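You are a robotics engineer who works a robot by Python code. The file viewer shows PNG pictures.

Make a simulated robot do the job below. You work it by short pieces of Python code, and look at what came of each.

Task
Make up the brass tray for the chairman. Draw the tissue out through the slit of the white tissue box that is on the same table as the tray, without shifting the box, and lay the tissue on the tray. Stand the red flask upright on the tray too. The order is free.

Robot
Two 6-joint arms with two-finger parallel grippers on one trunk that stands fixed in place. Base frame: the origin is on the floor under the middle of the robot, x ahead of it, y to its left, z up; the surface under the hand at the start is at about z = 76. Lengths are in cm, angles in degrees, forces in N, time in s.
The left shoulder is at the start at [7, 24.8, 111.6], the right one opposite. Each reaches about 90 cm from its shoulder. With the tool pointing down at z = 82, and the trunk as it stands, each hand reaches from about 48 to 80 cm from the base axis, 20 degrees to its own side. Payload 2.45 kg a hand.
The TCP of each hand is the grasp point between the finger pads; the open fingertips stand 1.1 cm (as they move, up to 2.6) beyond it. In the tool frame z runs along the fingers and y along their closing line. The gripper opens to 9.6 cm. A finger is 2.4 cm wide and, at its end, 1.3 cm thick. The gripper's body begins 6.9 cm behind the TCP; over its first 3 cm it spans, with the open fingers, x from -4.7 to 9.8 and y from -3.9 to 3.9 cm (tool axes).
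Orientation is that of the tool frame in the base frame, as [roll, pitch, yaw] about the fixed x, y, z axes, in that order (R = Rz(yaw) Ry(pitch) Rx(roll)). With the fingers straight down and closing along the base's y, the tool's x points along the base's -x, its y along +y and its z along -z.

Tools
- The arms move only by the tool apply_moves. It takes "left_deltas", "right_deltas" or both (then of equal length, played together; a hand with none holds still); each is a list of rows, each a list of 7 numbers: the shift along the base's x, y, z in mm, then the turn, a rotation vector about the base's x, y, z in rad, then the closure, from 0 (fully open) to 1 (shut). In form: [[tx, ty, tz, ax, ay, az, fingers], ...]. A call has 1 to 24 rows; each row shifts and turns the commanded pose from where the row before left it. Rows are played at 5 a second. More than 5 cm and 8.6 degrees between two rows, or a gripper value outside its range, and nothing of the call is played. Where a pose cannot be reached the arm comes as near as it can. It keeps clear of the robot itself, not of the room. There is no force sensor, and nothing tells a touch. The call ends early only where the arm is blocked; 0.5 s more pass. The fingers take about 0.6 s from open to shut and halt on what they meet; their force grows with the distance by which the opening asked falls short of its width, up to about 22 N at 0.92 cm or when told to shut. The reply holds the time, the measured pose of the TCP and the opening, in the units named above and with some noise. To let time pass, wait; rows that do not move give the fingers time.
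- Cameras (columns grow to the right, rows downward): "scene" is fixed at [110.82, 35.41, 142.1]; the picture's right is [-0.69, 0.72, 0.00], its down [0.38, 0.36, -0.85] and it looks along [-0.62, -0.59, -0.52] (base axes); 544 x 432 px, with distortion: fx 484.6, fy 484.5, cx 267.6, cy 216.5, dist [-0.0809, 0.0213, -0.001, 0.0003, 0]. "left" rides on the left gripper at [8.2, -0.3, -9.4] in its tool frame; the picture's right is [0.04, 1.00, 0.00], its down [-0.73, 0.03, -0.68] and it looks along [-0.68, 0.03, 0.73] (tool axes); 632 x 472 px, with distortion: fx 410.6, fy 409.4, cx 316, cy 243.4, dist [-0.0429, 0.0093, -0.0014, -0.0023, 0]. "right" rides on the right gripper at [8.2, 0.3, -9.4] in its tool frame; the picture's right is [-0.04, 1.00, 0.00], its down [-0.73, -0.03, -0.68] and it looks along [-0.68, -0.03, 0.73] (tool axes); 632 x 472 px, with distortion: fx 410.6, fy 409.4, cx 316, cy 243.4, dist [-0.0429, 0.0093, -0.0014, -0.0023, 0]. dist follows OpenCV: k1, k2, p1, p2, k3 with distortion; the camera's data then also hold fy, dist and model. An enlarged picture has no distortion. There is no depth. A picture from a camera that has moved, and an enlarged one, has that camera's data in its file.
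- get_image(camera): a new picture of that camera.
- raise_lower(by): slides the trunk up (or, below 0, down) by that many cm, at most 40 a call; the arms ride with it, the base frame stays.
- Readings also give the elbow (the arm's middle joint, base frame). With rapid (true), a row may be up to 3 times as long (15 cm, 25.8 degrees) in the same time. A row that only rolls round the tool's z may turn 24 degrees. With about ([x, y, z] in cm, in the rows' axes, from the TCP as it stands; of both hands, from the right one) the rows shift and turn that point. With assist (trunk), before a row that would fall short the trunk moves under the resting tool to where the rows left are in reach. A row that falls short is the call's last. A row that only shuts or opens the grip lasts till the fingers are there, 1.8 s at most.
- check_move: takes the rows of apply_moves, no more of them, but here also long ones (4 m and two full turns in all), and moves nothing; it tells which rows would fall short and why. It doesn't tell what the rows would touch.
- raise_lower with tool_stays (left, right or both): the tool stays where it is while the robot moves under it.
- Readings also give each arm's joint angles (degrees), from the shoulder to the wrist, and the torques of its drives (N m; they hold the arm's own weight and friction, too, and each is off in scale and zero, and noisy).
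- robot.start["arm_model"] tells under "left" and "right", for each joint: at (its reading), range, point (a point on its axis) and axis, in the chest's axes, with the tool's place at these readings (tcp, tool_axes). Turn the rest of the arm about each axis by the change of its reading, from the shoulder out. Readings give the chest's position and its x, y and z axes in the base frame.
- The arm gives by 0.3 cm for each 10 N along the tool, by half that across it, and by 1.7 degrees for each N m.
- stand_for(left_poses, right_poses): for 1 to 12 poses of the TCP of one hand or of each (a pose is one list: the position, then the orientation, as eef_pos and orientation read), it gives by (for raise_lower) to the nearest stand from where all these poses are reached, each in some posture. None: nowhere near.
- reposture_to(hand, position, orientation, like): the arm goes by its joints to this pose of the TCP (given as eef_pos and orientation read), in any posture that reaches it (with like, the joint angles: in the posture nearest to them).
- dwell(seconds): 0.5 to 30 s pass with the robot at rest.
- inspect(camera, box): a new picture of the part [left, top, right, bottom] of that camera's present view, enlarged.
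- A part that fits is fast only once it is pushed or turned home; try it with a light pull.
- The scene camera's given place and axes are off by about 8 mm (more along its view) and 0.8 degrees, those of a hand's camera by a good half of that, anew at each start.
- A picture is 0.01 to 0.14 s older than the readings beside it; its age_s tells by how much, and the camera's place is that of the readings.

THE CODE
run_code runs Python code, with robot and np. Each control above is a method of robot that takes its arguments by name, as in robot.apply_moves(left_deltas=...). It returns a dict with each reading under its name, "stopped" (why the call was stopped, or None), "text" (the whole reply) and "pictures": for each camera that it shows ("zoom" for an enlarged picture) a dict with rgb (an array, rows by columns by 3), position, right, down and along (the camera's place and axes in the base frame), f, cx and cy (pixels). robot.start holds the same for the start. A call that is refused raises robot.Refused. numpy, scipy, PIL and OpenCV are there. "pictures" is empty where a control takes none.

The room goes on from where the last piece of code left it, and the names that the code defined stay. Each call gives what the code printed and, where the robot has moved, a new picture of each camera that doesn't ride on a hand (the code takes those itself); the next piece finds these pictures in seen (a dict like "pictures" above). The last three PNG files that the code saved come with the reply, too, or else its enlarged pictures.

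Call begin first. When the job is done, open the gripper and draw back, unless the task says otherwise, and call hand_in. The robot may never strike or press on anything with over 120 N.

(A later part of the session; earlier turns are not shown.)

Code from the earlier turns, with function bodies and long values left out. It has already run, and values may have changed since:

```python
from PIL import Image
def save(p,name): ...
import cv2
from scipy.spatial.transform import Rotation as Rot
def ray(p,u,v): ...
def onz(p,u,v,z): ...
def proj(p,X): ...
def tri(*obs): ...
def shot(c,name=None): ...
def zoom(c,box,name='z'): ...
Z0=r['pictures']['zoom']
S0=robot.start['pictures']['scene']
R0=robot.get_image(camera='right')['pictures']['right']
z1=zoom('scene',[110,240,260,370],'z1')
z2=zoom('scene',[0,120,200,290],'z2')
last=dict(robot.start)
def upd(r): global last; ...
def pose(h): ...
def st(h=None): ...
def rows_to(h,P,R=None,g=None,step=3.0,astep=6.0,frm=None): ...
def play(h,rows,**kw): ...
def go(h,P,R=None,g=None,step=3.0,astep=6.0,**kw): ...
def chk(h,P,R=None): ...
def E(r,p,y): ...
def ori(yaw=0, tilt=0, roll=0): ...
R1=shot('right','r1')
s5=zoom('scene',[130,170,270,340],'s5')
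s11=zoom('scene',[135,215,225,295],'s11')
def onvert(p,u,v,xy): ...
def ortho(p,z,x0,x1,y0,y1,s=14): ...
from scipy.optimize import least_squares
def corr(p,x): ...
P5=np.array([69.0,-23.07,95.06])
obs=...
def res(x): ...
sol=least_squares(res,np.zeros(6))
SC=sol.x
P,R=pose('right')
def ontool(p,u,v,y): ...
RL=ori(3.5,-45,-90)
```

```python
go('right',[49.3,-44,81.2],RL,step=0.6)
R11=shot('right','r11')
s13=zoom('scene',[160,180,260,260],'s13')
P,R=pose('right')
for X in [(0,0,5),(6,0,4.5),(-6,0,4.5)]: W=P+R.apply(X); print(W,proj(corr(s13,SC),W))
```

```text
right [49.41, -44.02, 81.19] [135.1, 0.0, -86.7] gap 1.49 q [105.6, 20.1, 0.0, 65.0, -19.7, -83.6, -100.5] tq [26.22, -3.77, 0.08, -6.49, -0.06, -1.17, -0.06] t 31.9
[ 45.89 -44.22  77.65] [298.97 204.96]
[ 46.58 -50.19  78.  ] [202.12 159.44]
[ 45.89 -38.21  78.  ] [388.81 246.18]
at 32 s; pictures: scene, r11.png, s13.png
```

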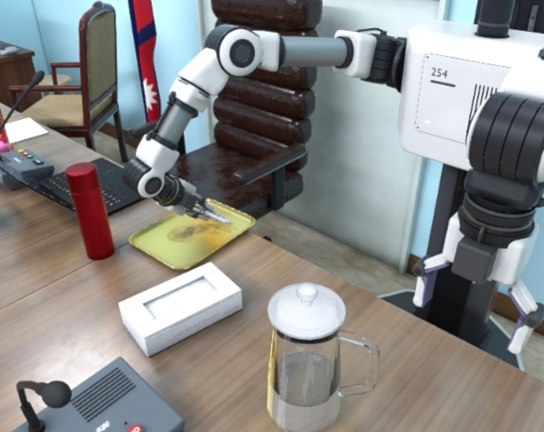

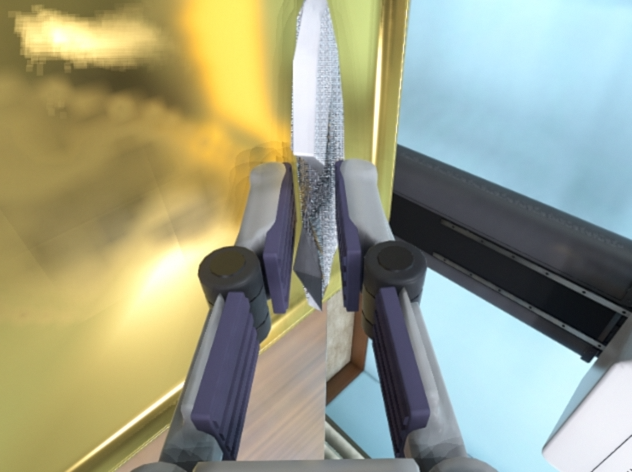

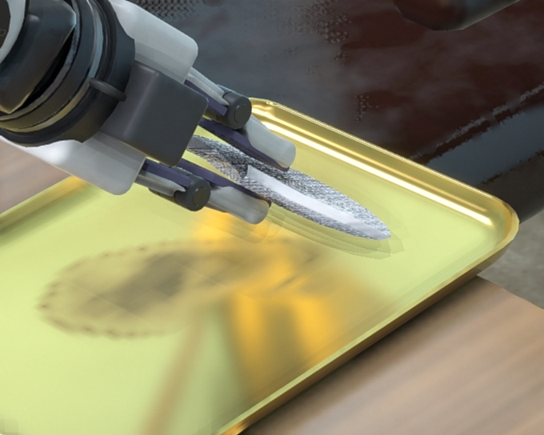

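```python
go('right',[49.5,-44,80.7],RL,step=0.3)
play('right',[[0]*6+[g] for g in (0.88,0.82,0.77,0.73,0.73)]); st('right')
s14=zoom('scene',[160,180,260,260],'s14')
P,R=pose('right')
go('right',P+[3.5,0,3.0],RL,step=0.4)
s15=zoom('scene',[160,180,260,260],'s15')
R12=shot('right','r12')
```

```text
right [49.39, -43.97, 80.75] [135.1, 0.0, -86.7] gap 1.49 q [104.9, 19.9, 0.0, 64.4, -19.4, -83.5, -100.6] tq [25.53, -4.65, 0.09, -6.34, 0.05, -1.19, -0.08] t 32.8
right [49.49, -44.07, 80.77] [135.0, 0.1, -86.8] gap 2.69 q [104.7, 19.9, 0.0, 64.0, -19.3, -83.7, -100.7] tq [25.54, -4.46, 0.12, -6.5, -0.09, -1.01, -0.03] t 34.3
right [53.0, -44.09, 83.75] [135.1, 0.2, -86.3] gap 2.65 q [103.5, 18.2, 0.0, 53.9, -17.9, -92.3, -103.4] tq [26.99, -4.16, 0.29, -7.12, -0.11, -1.06, -0.07] t 37.0
at 37 s; pictures: scene, s14.png, s15.png, r12.png
```

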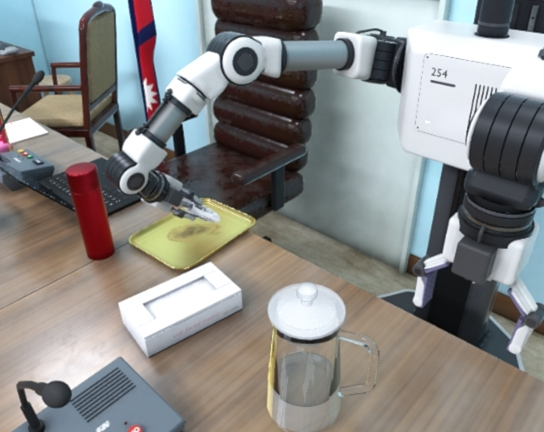

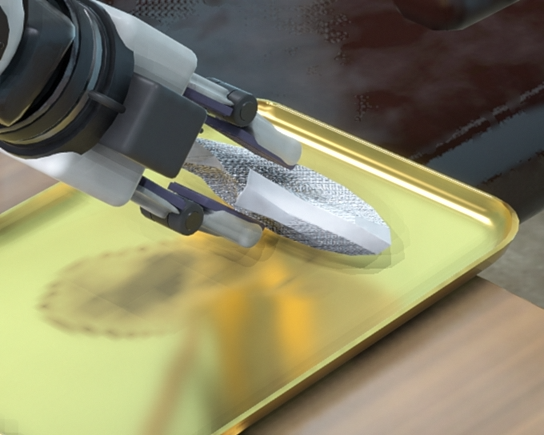

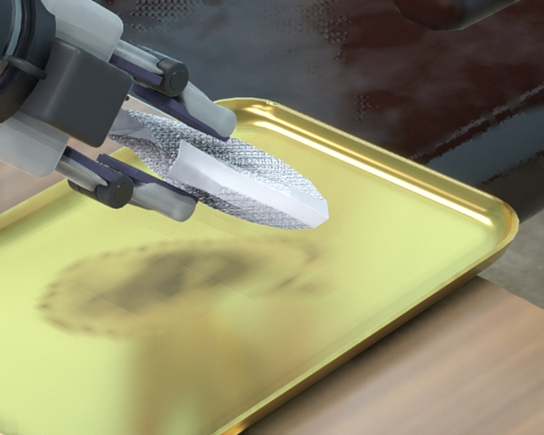

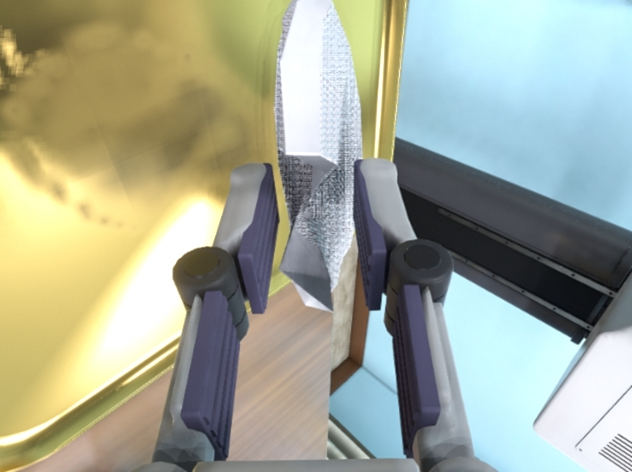

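```python
go('right',[49.8,-44,81.4],RL,step=0.5)
play('right',[[0]*6+[g] for g in (0.68,0.63,0.58,0.58)]); st('right')
s16=zoom('scene',[160,180,260,260],'s16')
play('right',[[0]*6+[g] for g in (0.54,0.5,0.46,0.46,0.46)]); st('right')
s17=zoom('scene',[160,180,260,260],'s17')
R13=shot('right','r13')
```

```text
right [49.75, -43.96, 81.29] [135.2, -0.1, -86.4] gap 2.65 q [105.6, 19.7, 0.0, 64.4, -19.8, -84.0, -100.6] tq [26.86, -3.73, 0.23, -5.97, -0.16, -0.96, -0.02] t 39.1
right [49.76, -43.91, 81.41] [134.8, -0.4, -86.3] gap 3.97 q [105.1, 19.4, 0.0, 63.7, -19.7, -84.7, -100.6] tq [26.52, -4.27, 0.14, -5.87, -0.12, -0.96, -0.03] t 40.2
right [49.84, -43.96, 81.44] [134.8, -0.3, -86.3] gap 5.23 q [105.4, 19.5, 0.0, 64.0, -19.8, -84.5, -100.6] tq [26.32, -3.77, 0.14, -6.14, -0.09, -0.86, -0.03] t 41.6
at 42 s; pictures: scene, s16.png, s17.png, r13.png
```

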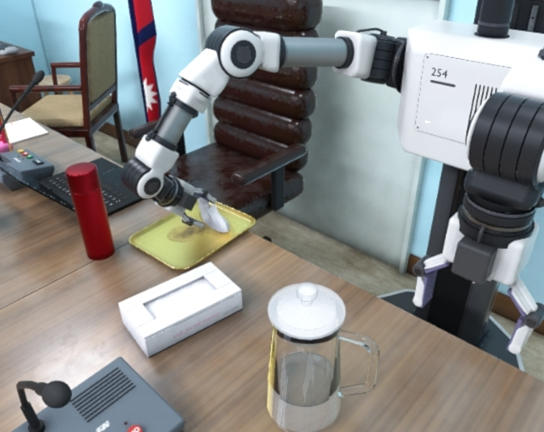

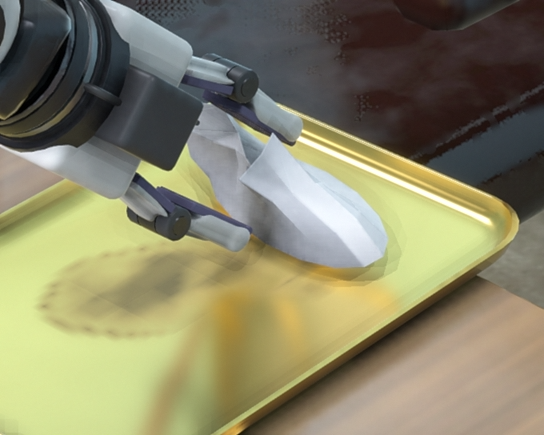

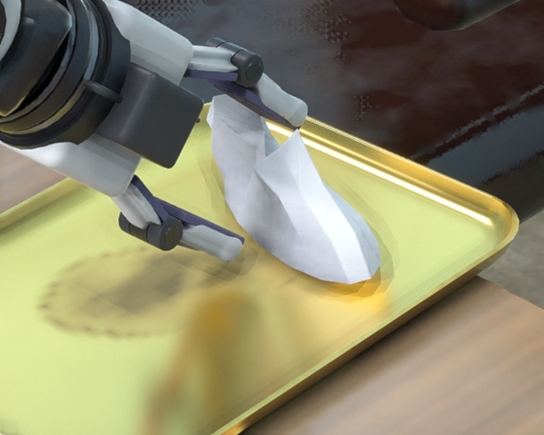

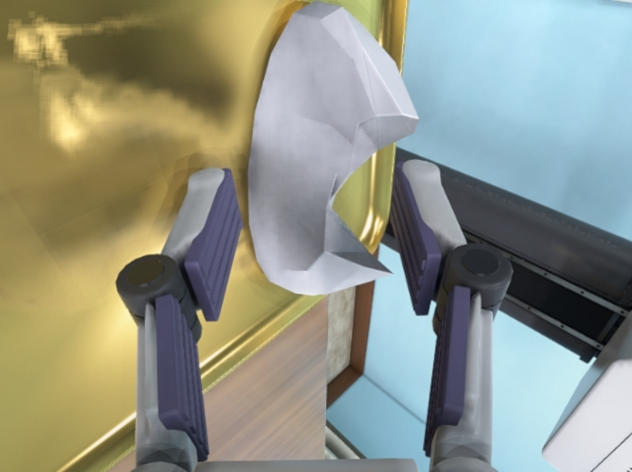

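```python
go('right',[52.8,-43.8,85],RL,step=0.7)
go('right',[52,-42,95],ori(3.5,-30,-90),step=2)
go('right',[48,-42,102],ori(0,0,0),step=3,astep=8,g=0.0)
R14=shot('right','r14')
s18=zoom('scene',[50,150,290,370],'s18')
```

```text
right [52.82, -43.89, 84.95] [135.3, 0.1, -86.8] gap 5.2 q [105.8, 18.4, 0.0, 56.6, -18.1, -91.7, -102.4] tq [26.6, -4.58, 0.19, -7.25, -0.01, -1.17, -0.08] t 43.4
right [51.94, -41.86, 95.01] [150.1, -0.3, -86.5] gap 5.2 q [129.0, 20.4, 0.0, 79.2, -21.4, -78.7, -96.3] tq [23.74, -6.81, 0.23, -7.57, 0.15, -0.83, -0.09] t 45.1
right [47.92, -42.0, 102.18] [179.5, 0.2, 179.7] gap 9.61 q [158.9, 34.4, 0.0, 108.6, -40.2, -53.5, 12.9] tq [14.63, -13.04, 0.15, -7.24, 0.31, 0.14, -0.09] t 48.1
at 48 s; pictures: scene, r14.png, s18.png
```

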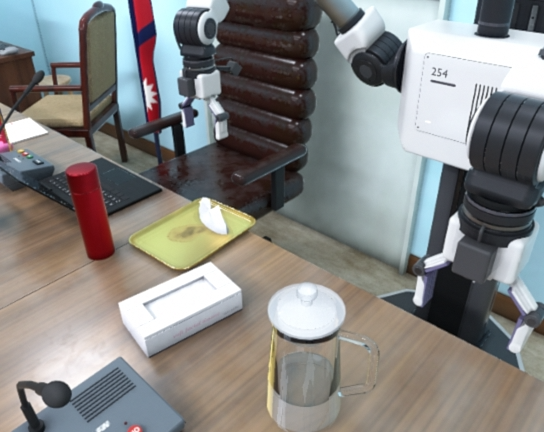

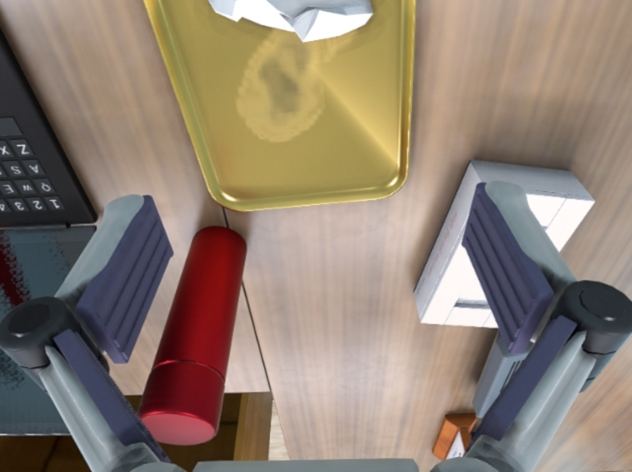

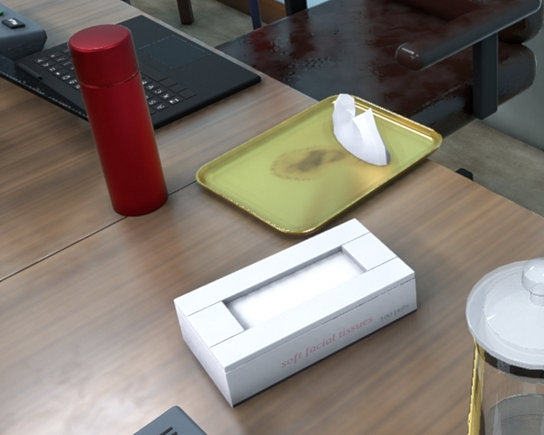

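```python
def redmask(p):
    a=p['rgb'].astype(int); m=((a[...,0]>1.7*a[...,1])&(a[...,0]>1.6*a[...,2])&(a[...,0]>35)).astype(np.uint8)
    m=cv2.morphologyEx(m,cv2.MORPH_OPEN,np.ones((3,3),np.uint8))
    return m
def contour(p,seed):
    m=redmask(p); n,l=cv2.connectedComponents(m); mm=(l==l[seed[1],seed[0]]).astype(np.uint8)
    c=max(cv2.findContours(mm,cv2.RETR_EXTERNAL,cv2.CHAIN_APPROX_NONE)[0],key=len)
    return c[:,0,:].astype(float)
def sil(p,x):
    a=np.linspace(0,2*np.pi,48,endpoint=False)
    pts=[proj(p,(x[0]+x[2]*np.cos(t),x[1]+x[2]*np.sin(t),z)) for z in (x[4],x[3]) for t in a]
    return cv2.convexHull(np.array(pts,np.float32))
views=[(R1,contour(R1,(195,300))),(R14,contour(R14,(200,320))),(corr(z2,SC),contour(z2,(260,260)))]
def resf(x):
    out=[]
    for p,c in views:
        h=sil(p,[*x[:4],76.4]); out+= [cv2.pointPolygonTest(h,(float(u),float(v)),True) for u,v in c[::8]]
    return np.array(out)
sol=least_squares(resf,[72.2,-54.2,3,97.6],loss='soft_l1',diff_step=1e-4); print(sol.x,np.median(abs(sol.fun)))
FL=sol.x
print('seam',onvert(corr(z2,SC),242,189,(FL[0]+FL[2]*0.4,FL[1]+FL[2]*0.92)),onvert(R14,190,362,(FL[0]-FL[2]*0.93,FL[1]+FL[2]*0.36)))
print('laptop hinge corner',onz(R14,96,222,77.5),'front',onz(R0,62,99,77.5))
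for yaw,t in ((-25,55),(-25,48),(-10,50),(-40,50)):
    print(yaw,t)
    pp=[list(map(float,list(X)+list(ori(yaw,t).as_euler('xyz',degrees=True)))) for X in [(FL[0],FL[1],91),(FL[0],FL[1],96),(57.5,-43.5,96),(57.5,-43.5,91),(52,-41,96)]]
    print(robot.stand_for(right_poses=pp)['text'])
```

```text
[ 72.16 -54.23   3.04  97.82] 0.5199867728441427
seam [ 73.36 -51.43  93.42] [ 69.27 -53.28  93.66]
laptop hinge corner [ 67.03 -66.54  77.5 ] front [ 44.98 -66.11  77.5 ]
-25 55
by: 0.0
-25 48
by: 0.0
-10 50
by: 0.0
-40 50
by: 0.0
at 48 s; pictures: scene
```

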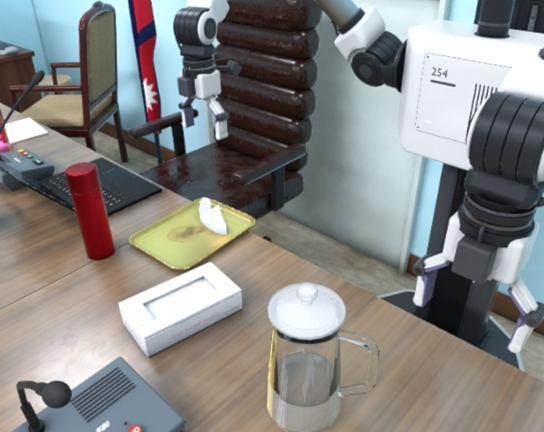

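```python
AM=robot.start['arm_model']['right']
def fk(q,dz=0):
    Rm=Rot.identity(); t=np.zeros(3)
    for i in range(7):
        ax=np.array(AM['axis'][i]); 
        if np.linalg.norm(ax)<.1: continue
        Ri=Rot.from_rotvec(ax/np.linalg.norm(ax)*np.radians(q[i]-AM['at'][i])); pt=np.array(AM['point'][i])
        t=t+Rm.apply(pt-Ri.apply(pt)); Rm=Rm*Ri
    C=np.array(last['chest axes']).T; c=np.array(last['chest position'])+[0,0,dz]
    return c+C@(Rm.apply(AM['tcp'])+t), Rot.from_matrix(C@Rm.as_matrix()@np.array(AM['tool_axes']).T)
def ik(P,R,q0,dz=0):
    def f(x):
        q=np.insert(x,2,0);p,r=fk(q,dz);return np.r_[p-P,(r*R.inv()).as_rotvec()*30]
    s=least_squares(f,np.delete(q0,2));return np.insert(s.x,2,0),np.linalg.norm(s.fun)
print(fk(last['right_joint angles'])[0],last['right_eef_pos'],last['chest position'])
for dz in(0,-8,10):
  for yaw,t in ((-20,50),(-35,50),(-5,50)):
    q=np.array(last['right_joint angles']);print('dz',dz,'yaw',yaw)
    Rg=ori(yaw,t);a=Rg.apply([0,0,1]);ah=a*[1,1,0]/np.linalg.norm(a[:2])
    for X in [np.array([FL[0],FL[1],91.3])-ah*9+[0,0,3],(FL[0],FL[1],91.3),(58,-43.5,95),(58,-43.5,91.5),np.array([58,-43.5,96])-ah*7]:
        q,e=ik(np.array(X),Rg,q,dz);print('  ',np.array(X),q.round(0),round(e,2))
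```

```text
[ 47.59 -41.99 102.23] [47.92, -42.0, 102.18] [0.4, -0.2, 111.39]
dz 0 yaw -20
   [ 63.7  -51.15  94.3 ] [ 139.   40.    0.  105. -154.  -27.  128.] 0.0
   [ 72.16 -54.23  91.3 ] [ 123.   32.    0.   82. -157.  -13.  139.] 0.0
   [ 58.  -43.5  95. ] [ 143.   35.    0.  123. -156.  -40.  138.] 0.0
   [ 58.  -43.5  91.5] [ 137.   34.    0.  122. -162.  -43.  145.] 0.0
   [ 51.42 -41.11  96.  ] [ 150.   40.    0.  137. -155.  -51.  136.] 0.0
dz 0 yaw -35
   [ 64.78 -49.06  94.3 ] [ 134.   27.    0.  104. -137.  -35.  137.] 0.0
   [ 72.16 -54.23  91.3 ] [ 122.   26.    0.   81. -127.  -22.  126.] 0.0
   [ 58.  -43.5  95. ] [ 140.   24.    0.  122. -141.  -44.  148.] 0.0
   [ 58.  -43.5  91.5] [ 135.   23.    0.  121. -146.  -47.  154.] 0.0
   [ 52.27 -39.48  96.  ] [ 144.   18.    0.  134. -143.  -50.  158.] 0.0
dz 0 yaw -5
   [ 63.19 -53.44  94.3 ] [ 142.   51.    0.  101. -161.  -13.  114.] 0.0
   [ 72.16 -54.23  91.3 ] [ 124.   37.    0.   79. -238.   -8.  205.] 0.0
   [ 58.  -43.5  95. ] [ 147.   46.    0.  122. -165.  -30.  124.] 0.0
   [ 58.  -43.5  91.5] [ 141.   45.    0.  121. -174.  -33.  133.] 0.0
   [ 51.03 -42.89  96.  ] [ 162.   68.    0.  134. -148.  -44.   92.] 0.0
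dz -8 yaw -20
   [ 63.7  -51.15  94.3 ] [ 150.   40.    0.  105. -130.  -25.  104.] 0.0
   [ 72.16 -54.23  91.3 ] [ 133.   33.    0.   83. -118.  -11.   99.] 0.0
   [ 58.  -43.5  95. ] [ 156.   34.    0.  123. -138.  -35.  121.] 0.0
   [ 58.  -43.5  91.5] [ 151.   35.    0.  123. -146.  -37.  129.] 0.0
   [ 51.42 -41.11  96.  ] [ 165.   39.    0.  136. -137.  -44.  120.] 0.0
dz -8 yaw -35
   [ 64.78 -49.06  94.3 ] [ 144.   27.    0.  104. -120.  -32.  119.] 0.0
   [ 72.16 -54.23  91.3 ] [ 131.   27.    0.   82. -108.  -23.  104.] 0.0
   [ 58.  -43.5  95. ] [ 152.   23.    0.  121. -126.  -39.  132.] 0.0
   [ 58.  -43.5  91.5] [ 147.   24.    0.  122. -133.  -42.  139.] 0.0
   [ 52.27 -39.48  96.  ] [ 158.   18.    0.  134. -128.  -42.  142.] 0.0
dz -8 yaw -5
   [ 63.19 -53.44  94.3 ] [ 153.   51.    0.  101. -111.  -14.   64.] 0.0
   [ 72.16 -54.23  91.3 ] [ 134.   37.    0.   80. -163.    3.  129.] 0.0
   [ 58.  -43.5  95. ] [ 160.   46.    0.  121. -139.  -26.  100.] 0.0
   [ 58.  -43.5  91.5] [ 154.   46.    0.  122. -151.  -28.  111.] 0.0
   [ 51.03 -42.89  96.  ] [ 176.   65.    0.  134. -127.  -44.   77.] 0.0
dz 10 yaw -20
   [ 63.7  -51.15  94.3 ] [123.  37.   0. 101.   6.  32. -27.] 0.0
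   [ 72.16 -54.23  91.3 ] [109.  30.   0.  76.  -1.  18. -12.] 0.0
   [ 58.  -43.5  95. ] [126.  32.   0. 119.   9.  48. -24.] 0.0
   [ 58.  -43.5  91.5] [120.  30.   0. 116.   6.  50. -19.] 0.0
   [ 51.42 -41.11  96.  ] [129.  35.   0. 133.   8.  59. -26.] 0.0
dz 10 yaw -35
   [ 64.78 -49.06  94.3 ] [ 120.   25.    0.  100. -150.  -38.  154.] 0.0
   [ 72.16 -54.23  91.3 ] [ 108.   25.    0.   75. -143.  -23.  147.] 0.0
   [ 58.  -43.5  95. ] [ 124.   22.    0.  117. -153.  -50.  163.] 0.0
   [ 58.  -43.5  91.5] [ 118.   20.    0.  115. -156.  -52.  168.] 0.0
   [ 52.27 -39.48  96.  ] [ 126.   16.    0.  130. -153.  -59.  172.] 0.0
dz 10 yaw -5
   [ 63.19 -53.44  94.3 ] [125.  47.   0.  96. -24.  21. -20.] 0.0
   [ 72.16 -54.23  91.3 ] [109.  34.   0.  72. -52.  17.  24.] 0.0
   [ 58.  -43.5  95. ] [128.  42.   0. 117.  -8.  39. -31.] 0.0
   [ 58.  -43.5  91.5] [122.  39.   0. 115. -12.  42. -25.] 0.0
   [ 51.03 -42.89  96.  ] [136.  57.   0. 130.  -1.  45. -53.] 0.0
at 48 s; pictures: none, as the robot has not moved
```

```python
upd(robot.raise_lower(by=10)); st()
RF=ori(-20,50); aF=RF.apply([0,0,1]); ah=aF*[1,1,0]/np.linalg.norm(aF[:2])
Pp=np.array([61,-48,108.])
q,e=ik(Pp,RF,np.array([123,37,0,101,6,32,-27.])); print(q,e)
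upd(robot.reposture_to(hand='right',position=[float(x) for x in Pp],orientation=[float(x) for x in RF.as_euler('xyz',degrees=True)],like=[float(x) for x in q])); st('right')
GF=np.array([FL[0],FL[1],91.5])-0.3*ah
chk('right',GF-ah*10+[0,0,4],RF)
```

```text
left [68.2, 24.77, 113.59] [179.9, -0.2, 180.0] gap 9.6 q [130.5, 0.0, 0.0, 63.1, -0.1, -67.3, 0.0] tq [22.49, 0.57, -0.11, -8.89, -0.09, 0.0, 0.08] t 49.9
right [48.1, -42.07, 112.0] [179.5, -0.1, 179.9] gap 9.61 q [158.7, 34.3, 0.0, 108.5, -40.0, -53.6, 12.6] tq [15.93, -12.6, 0.12, -6.39, 0.08, 0.03, -0.04] t 49.9
[146.75  40.06   0.   114.11  33.28  32.11 -57.62] 1.0207519536605436e-08
right [60.97, -47.99, 107.98] [179.9, 49.9, 159.7] gap 9.61 q [147.6, 40.3, 0.0, 115.1, 33.7, 32.9, -58.1] tq [16.85, -13.14, 0.2, -5.34, -0.33, 0.94, -0.03] t 52.1
every row is in reach
at 52 s; pictures: scene
```

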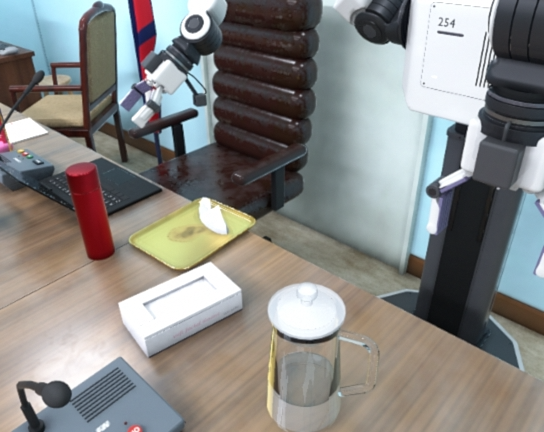

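```python
go('right',GF-ah*8+[0,0,1.5],RF,step=2)
R15=shot('right','r15')
im=R15['rgb'].copy(); cv2.polylines(im,[sil(R15,[*FL,76.4]).astype(np.int32)],True,(0,255,0),1); Image.fromarray(im).save('r15.png')
s19=zoom('scene',[30,110,270,300],'s19')
```

```text
right [64.18, -51.34, 92.98] [-180.0, 50.0, 160.4] gap 9.61 q [121.0, 36.7, 0.0, 100.0, 3.4, 33.0, -24.7] tq [22.08, -8.99, 0.17, -5.0, -0.17, 1.36, -0.09] t 54.3
at 54 s; pictures: scene, r15.png, s19.png
```

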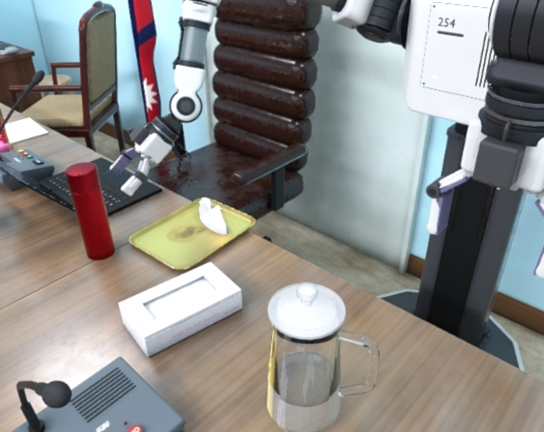

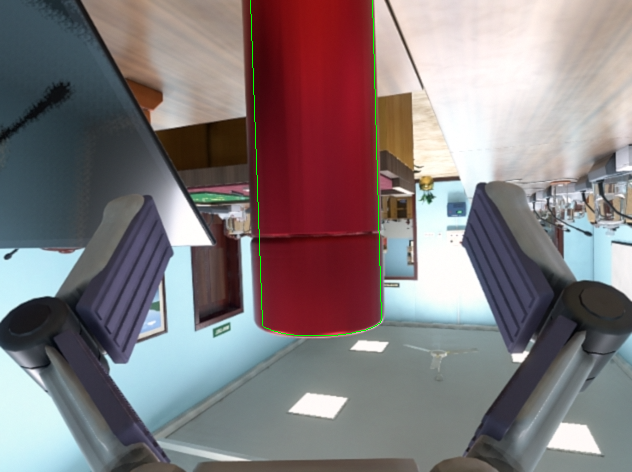

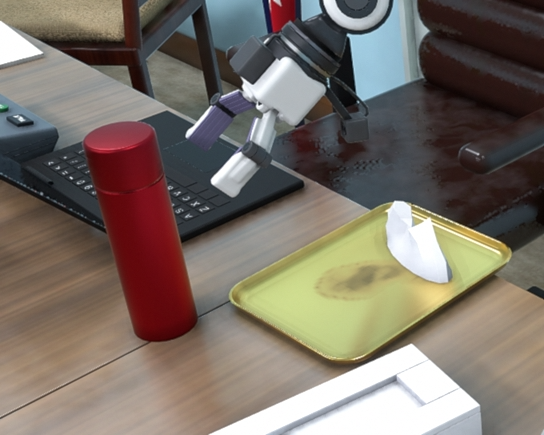

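```python
go('right',GF-ah*3.5,RF,step=1.2)
go('right',GF,RF,step=0.7)
R16=shot('right','r16')
s20=zoom('scene',[40,120,200,280],'s20')
```

```text
right [68.79, -53.03, 91.56] [179.9, 49.9, 159.8] gap 9.61 q [114.3, 32.4, 0.0, 87.2, 1.6, 25.5, -17.5] tq [24.6, -6.68, 0.12, -5.93, 0.05, 1.52, -0.09] t 55.7
right [72.06, -54.06, 91.4] [-180.0, 49.7, 159.8] gap 9.61 q [110.7, 30.2, 0.0, 78.2, 0.5, 19.5, -13.6] tq [25.8, -6.32, 0.12, -6.73, 0.15, 1.54, -0.1] t 57.1
at 57 s; pictures: scene, r16.png, s20.png
```

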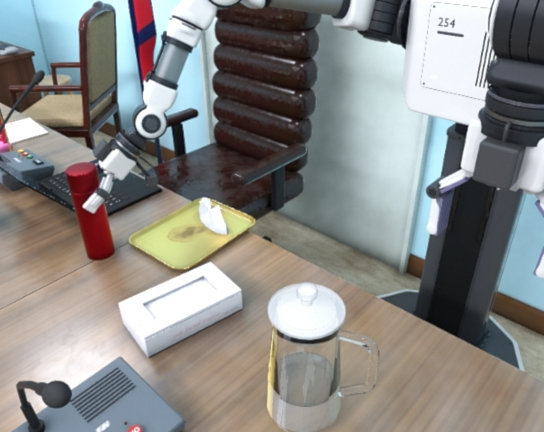

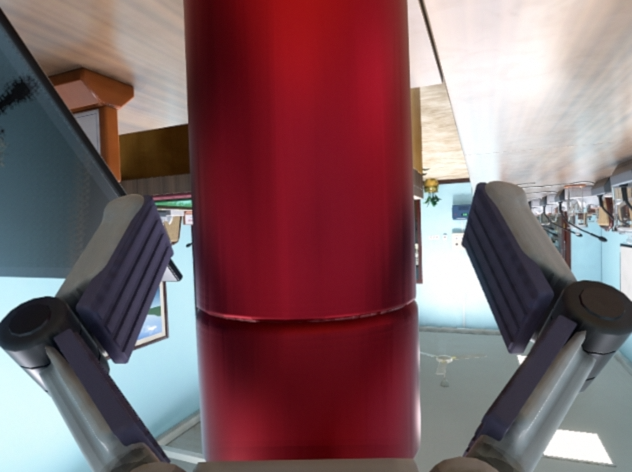

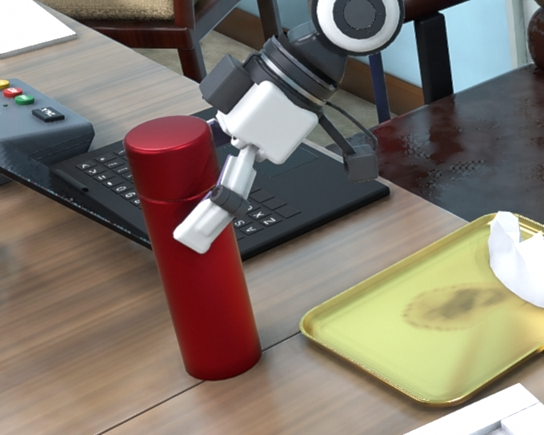

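```python
P,R=pose('right'); d=R.apply([0,-3.0,0])
play('right',[[d[0],d[1],d[2],0,0,0,0.0],[0]*6+[0.1]]+[[0]*6+[g] for g in (0.2,0.26,0.31,0.36,0.42,0.5,0.7,1.0,1.0)]); st('right')
Pg,Rg=pose('right')
R17=shot('right','r17')
play('right',[[0,0,5,0,0,0,1.0]]*9); st('right')
R18=shot('right','r18')
s21=zoom('scene',[40,120,200,280],'s21')
```

```text
right [71.68, -54.36, 91.4] [179.9, 50.2, 159.8] gap 6.32 q [110.9, 30.6, 0.0, 78.5, 0.0, 20.0, -13.6] tq [25.8, -6.84, 0.18, -6.95, 0.01, 1.49, -0.02] t 60.9
right [71.87, -54.33, 95.9] [180.0, 50.0, 159.8] gap 6.32 q [117.7, 32.0, 0.0, 82.0, 8.1, 17.8, -24.2] tq [28.19, -8.92, 0.29, -10.1, -0.06, 2.37, -0.09] t 63.2
at 63 s; pictures: scene, r17.png, r18.png, s21.png
```

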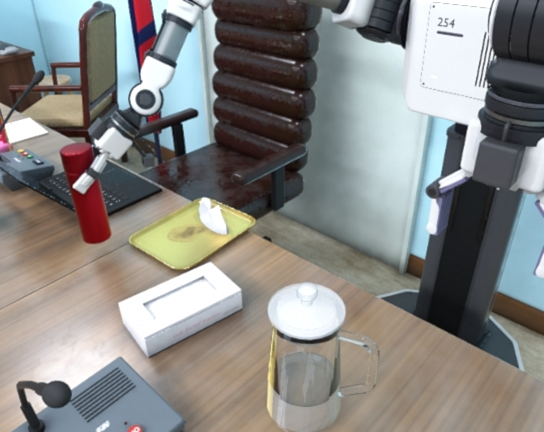

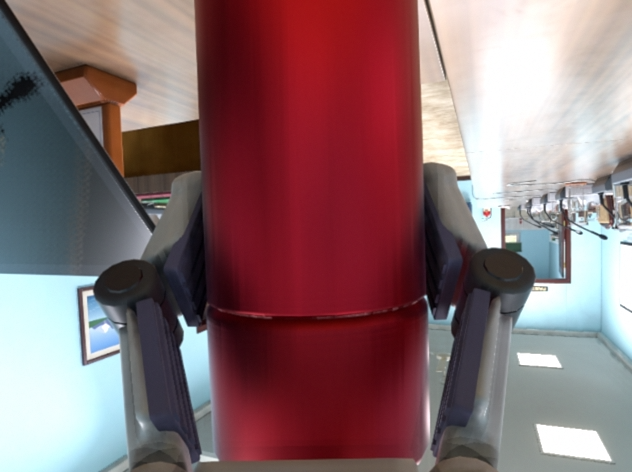

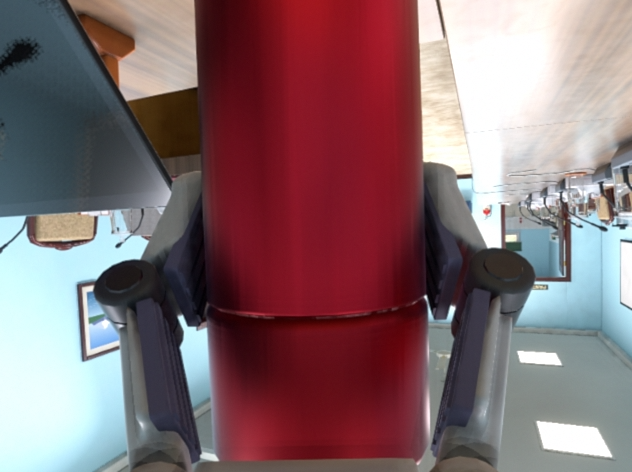

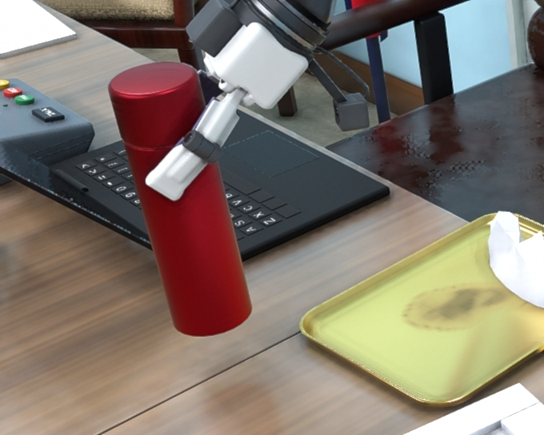

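```python
T=np.array([57.1,-43.5,0])
chk('right',T+[0,0,92],RF)
go('right',T+[0,0,96],RF,step=1.2)
go('right',T+[0,0,92.8],RF,step=0.6)
s22=zoom('scene',[110,130,270,290],'s22')
R19=shot('right','r19')
```

```text
every row is in reach
right [57.05, -43.53, 96.14] [180.0, 50.1, 160.3] gap 6.32 q [129.1, 34.2, 0.0, 122.5, 9.4, 49.3, -27.3] tq [21.83, -9.03, 0.13, -4.33, -0.61, 2.33, -0.06] t 66.8
right [57.13, -43.46, 92.93] [179.9, 50.0, 159.7] gap 6.32 q [122.9, 31.7, 0.0, 120.3, 6.5, 51.6, -21.3] tq [23.81, -7.41, 0.2, -3.13, -0.46, 2.41, -0.09] t 68.4
at 68 s; pictures: scene, s22.png, r19.png
```

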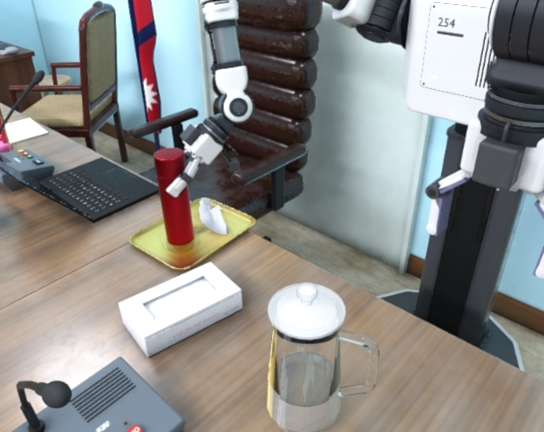

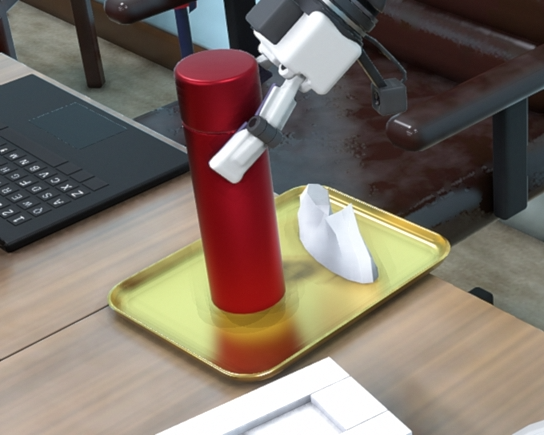

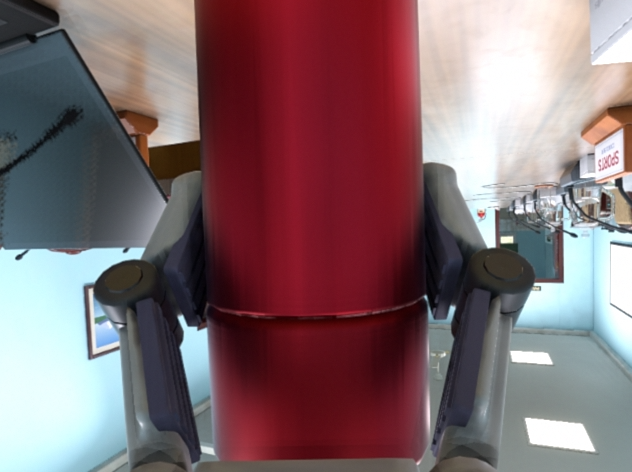

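```python
for i in range(10):
    play('right',[[0,0,-2,0,0,0,1.0]])
    z=last['right_eef_pos'][2]; tq=last['right_joint torques']; print(last['right_eef_pos'],last['right_orientation'],tq)
    if tq[5]<1.75 or z<91.2: break
s23=zoom('scene',[110,130,270,290],'s23')
```

```text
[57.24, -43.37, 92.6] [179.9, 50.0, 159.7] [23.13, -8.03, 0.3, -3.28, -0.39, 2.68, -0.02]
[57.0, -43.35, 92.49] [179.9, 50.0, 159.7] [23.46, -8.31, 0.11, -3.66, -0.5, 2.56, -0.06]
[57.11, -43.37, 92.15] [-180.0, 50.0, 159.7] [23.76, -8.0, 0.14, -3.82, -0.48, 2.52, -0.06]
[57.27, -43.26, 91.94] [179.9, 50.0, 159.7] [23.48, -8.02, 0.16, -3.57, -0.4, 2.46, -0.1]
[57.22, -43.34, 91.85] [179.9, 50.0, 159.7] [23.58, -8.09, 0.13, -3.16, -0.39, 2.46, -0.02]
[57.19, -43.3, 91.84] [-179.9, 50.1, 159.8] [21.19, -7.73, 0.19, -3.03, -0.56, 1.7, 0.0]
at 72 s; pictures: scene, s23.png
```

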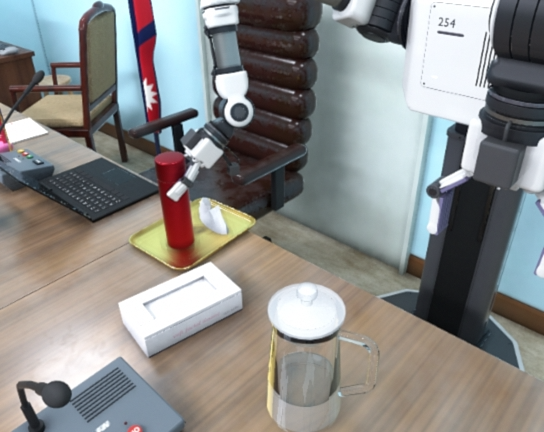

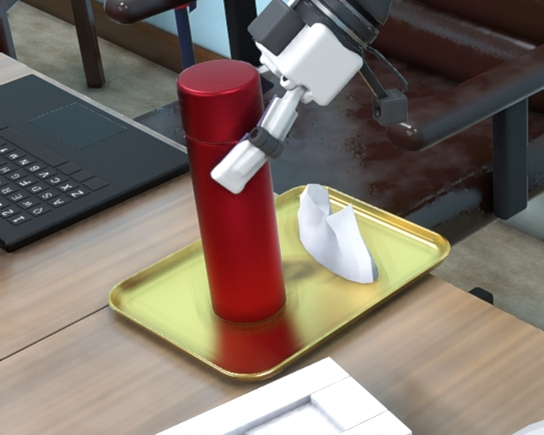

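```python
play('right',[[0]*6+[g] for g in (0.45,0.38,0.33,0.28,0.2,0.1,0.0,0.0)]); st('right')
s24=zoom('scene',[110,130,270,290],'s24')
P,R=pose('right')
chk('right',P-ah*6+[0,0,6],RF); chk('right',P-ah*6+[0,0,15],RF)
go('right',P-ah*6+[0,0,6],RF,step=1.0)
s25=zoom('scene',[110,130,270,290],'s25')
```

```text
right [57.08, -43.38, 91.77] [179.9, 49.8, 159.7] gap 9.58 q [120.8, 31.1, 0.0, 119.0, 5.5, 51.8, -19.7] tq [20.0, -6.46, 0.1, -2.4, -0.26, 1.45, -0.07] t 74.7
every row is in reach
every row is in reach
right [51.49, -41.31, 97.6] [-179.8, 50.1, 160.1] gap 9.58 q [132.7, 37.2, 0.0, 134.4, 10.3, 58.9, -29.7] tq [16.39, -9.51, 0.1, -1.55, -0.36, 1.21, -0.02] t 77.0
at 77 s; pictures: scene, s24.png, s25.png
```

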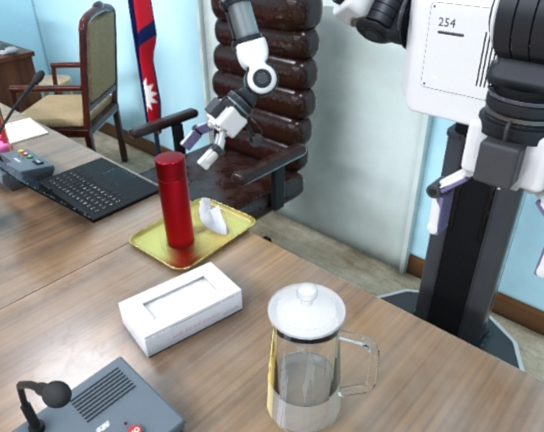

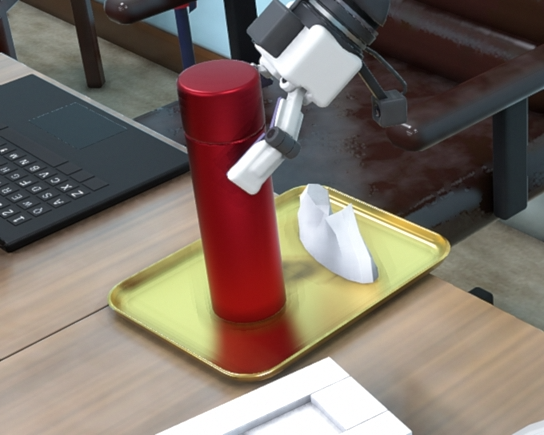

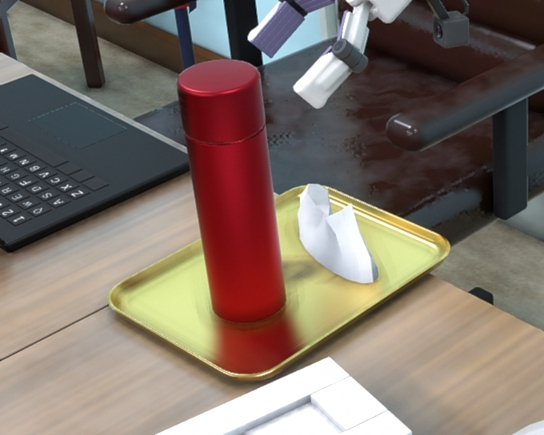

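```python
P,R=pose('right')
go('right',P+[0,0,9],RF,step=2)
upd(robot.raise_lower(by=8)); upd(robot.dwell(seconds=3)); st()
Zf=zoom('scene',[50,150,290,370],'zf')
Sf=robot.get_image(camera='scene')['pictures']['scene']
bl=((Z0['rgb'].astype(int)+Zf['rgb'])//2).astype(np.uint8); Image.fromarray(bl).save('blend.png')
Image.fromarray(np.clip(abs(S0['rgb'].astype(int)-Sf['rgb'])*3,0,255).astype(np.uint8)).save('diff.png')
```

```text
right [51.48, -41.38, 106.68] [-179.8, 50.1, 160.1] gap 9.58 q [151.7, 40.7, 0.0, 137.7, 26.3, 51.3, -46.6] tq [14.19, -11.35, 0.18, -3.35, -0.51, 1.1, -0.06] t 78.4
left [68.11, 24.83, 121.68] [179.9, -0.2, 180.0] gap 9.6 q [130.5, 0.0, 0.0, 62.9, -0.1, -67.4, 0.0] tq [21.72, 0.07, -0.07, -10.52, -0.04, 0.06, -0.02] t 82.9
right [51.46, -41.39, 114.64] [179.9, 50.2, 160.0] gap 9.58 q [151.7, 41.0, 0.0, 137.8, 26.1, 51.3, -46.8] tq [14.12, -11.83, 0.11, -3.07, -0.53, 1.07, -0.05] t 82.9
at 83 s; pictures: scene, zf.png, blend.png, diff.png
```

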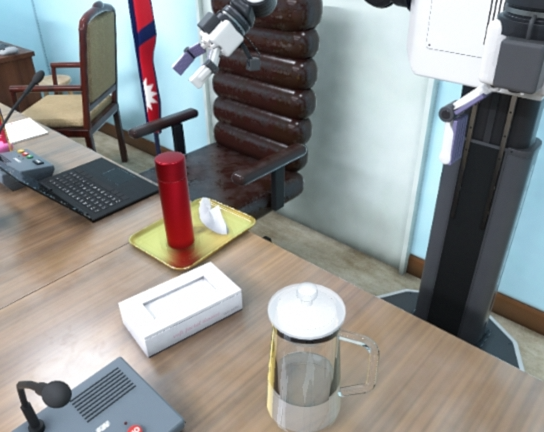

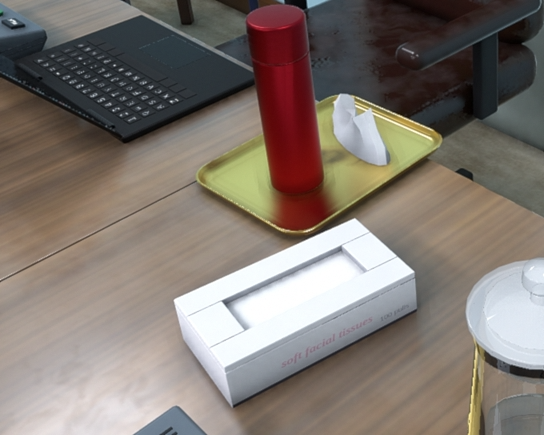

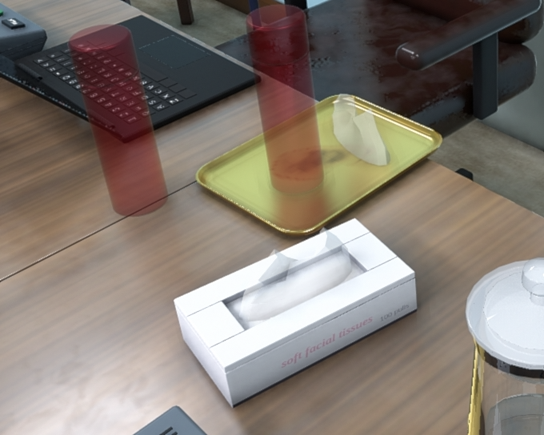

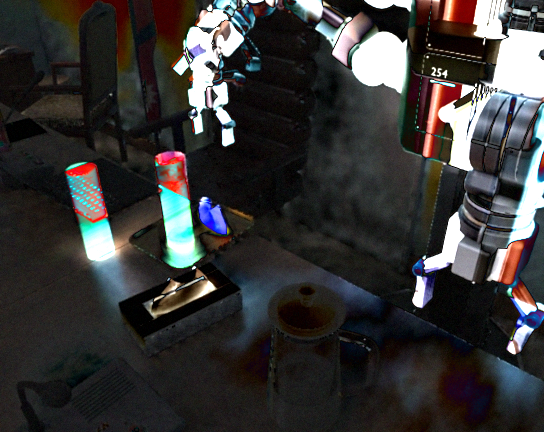

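Request:
hand_in()

```text
Handed in.
```

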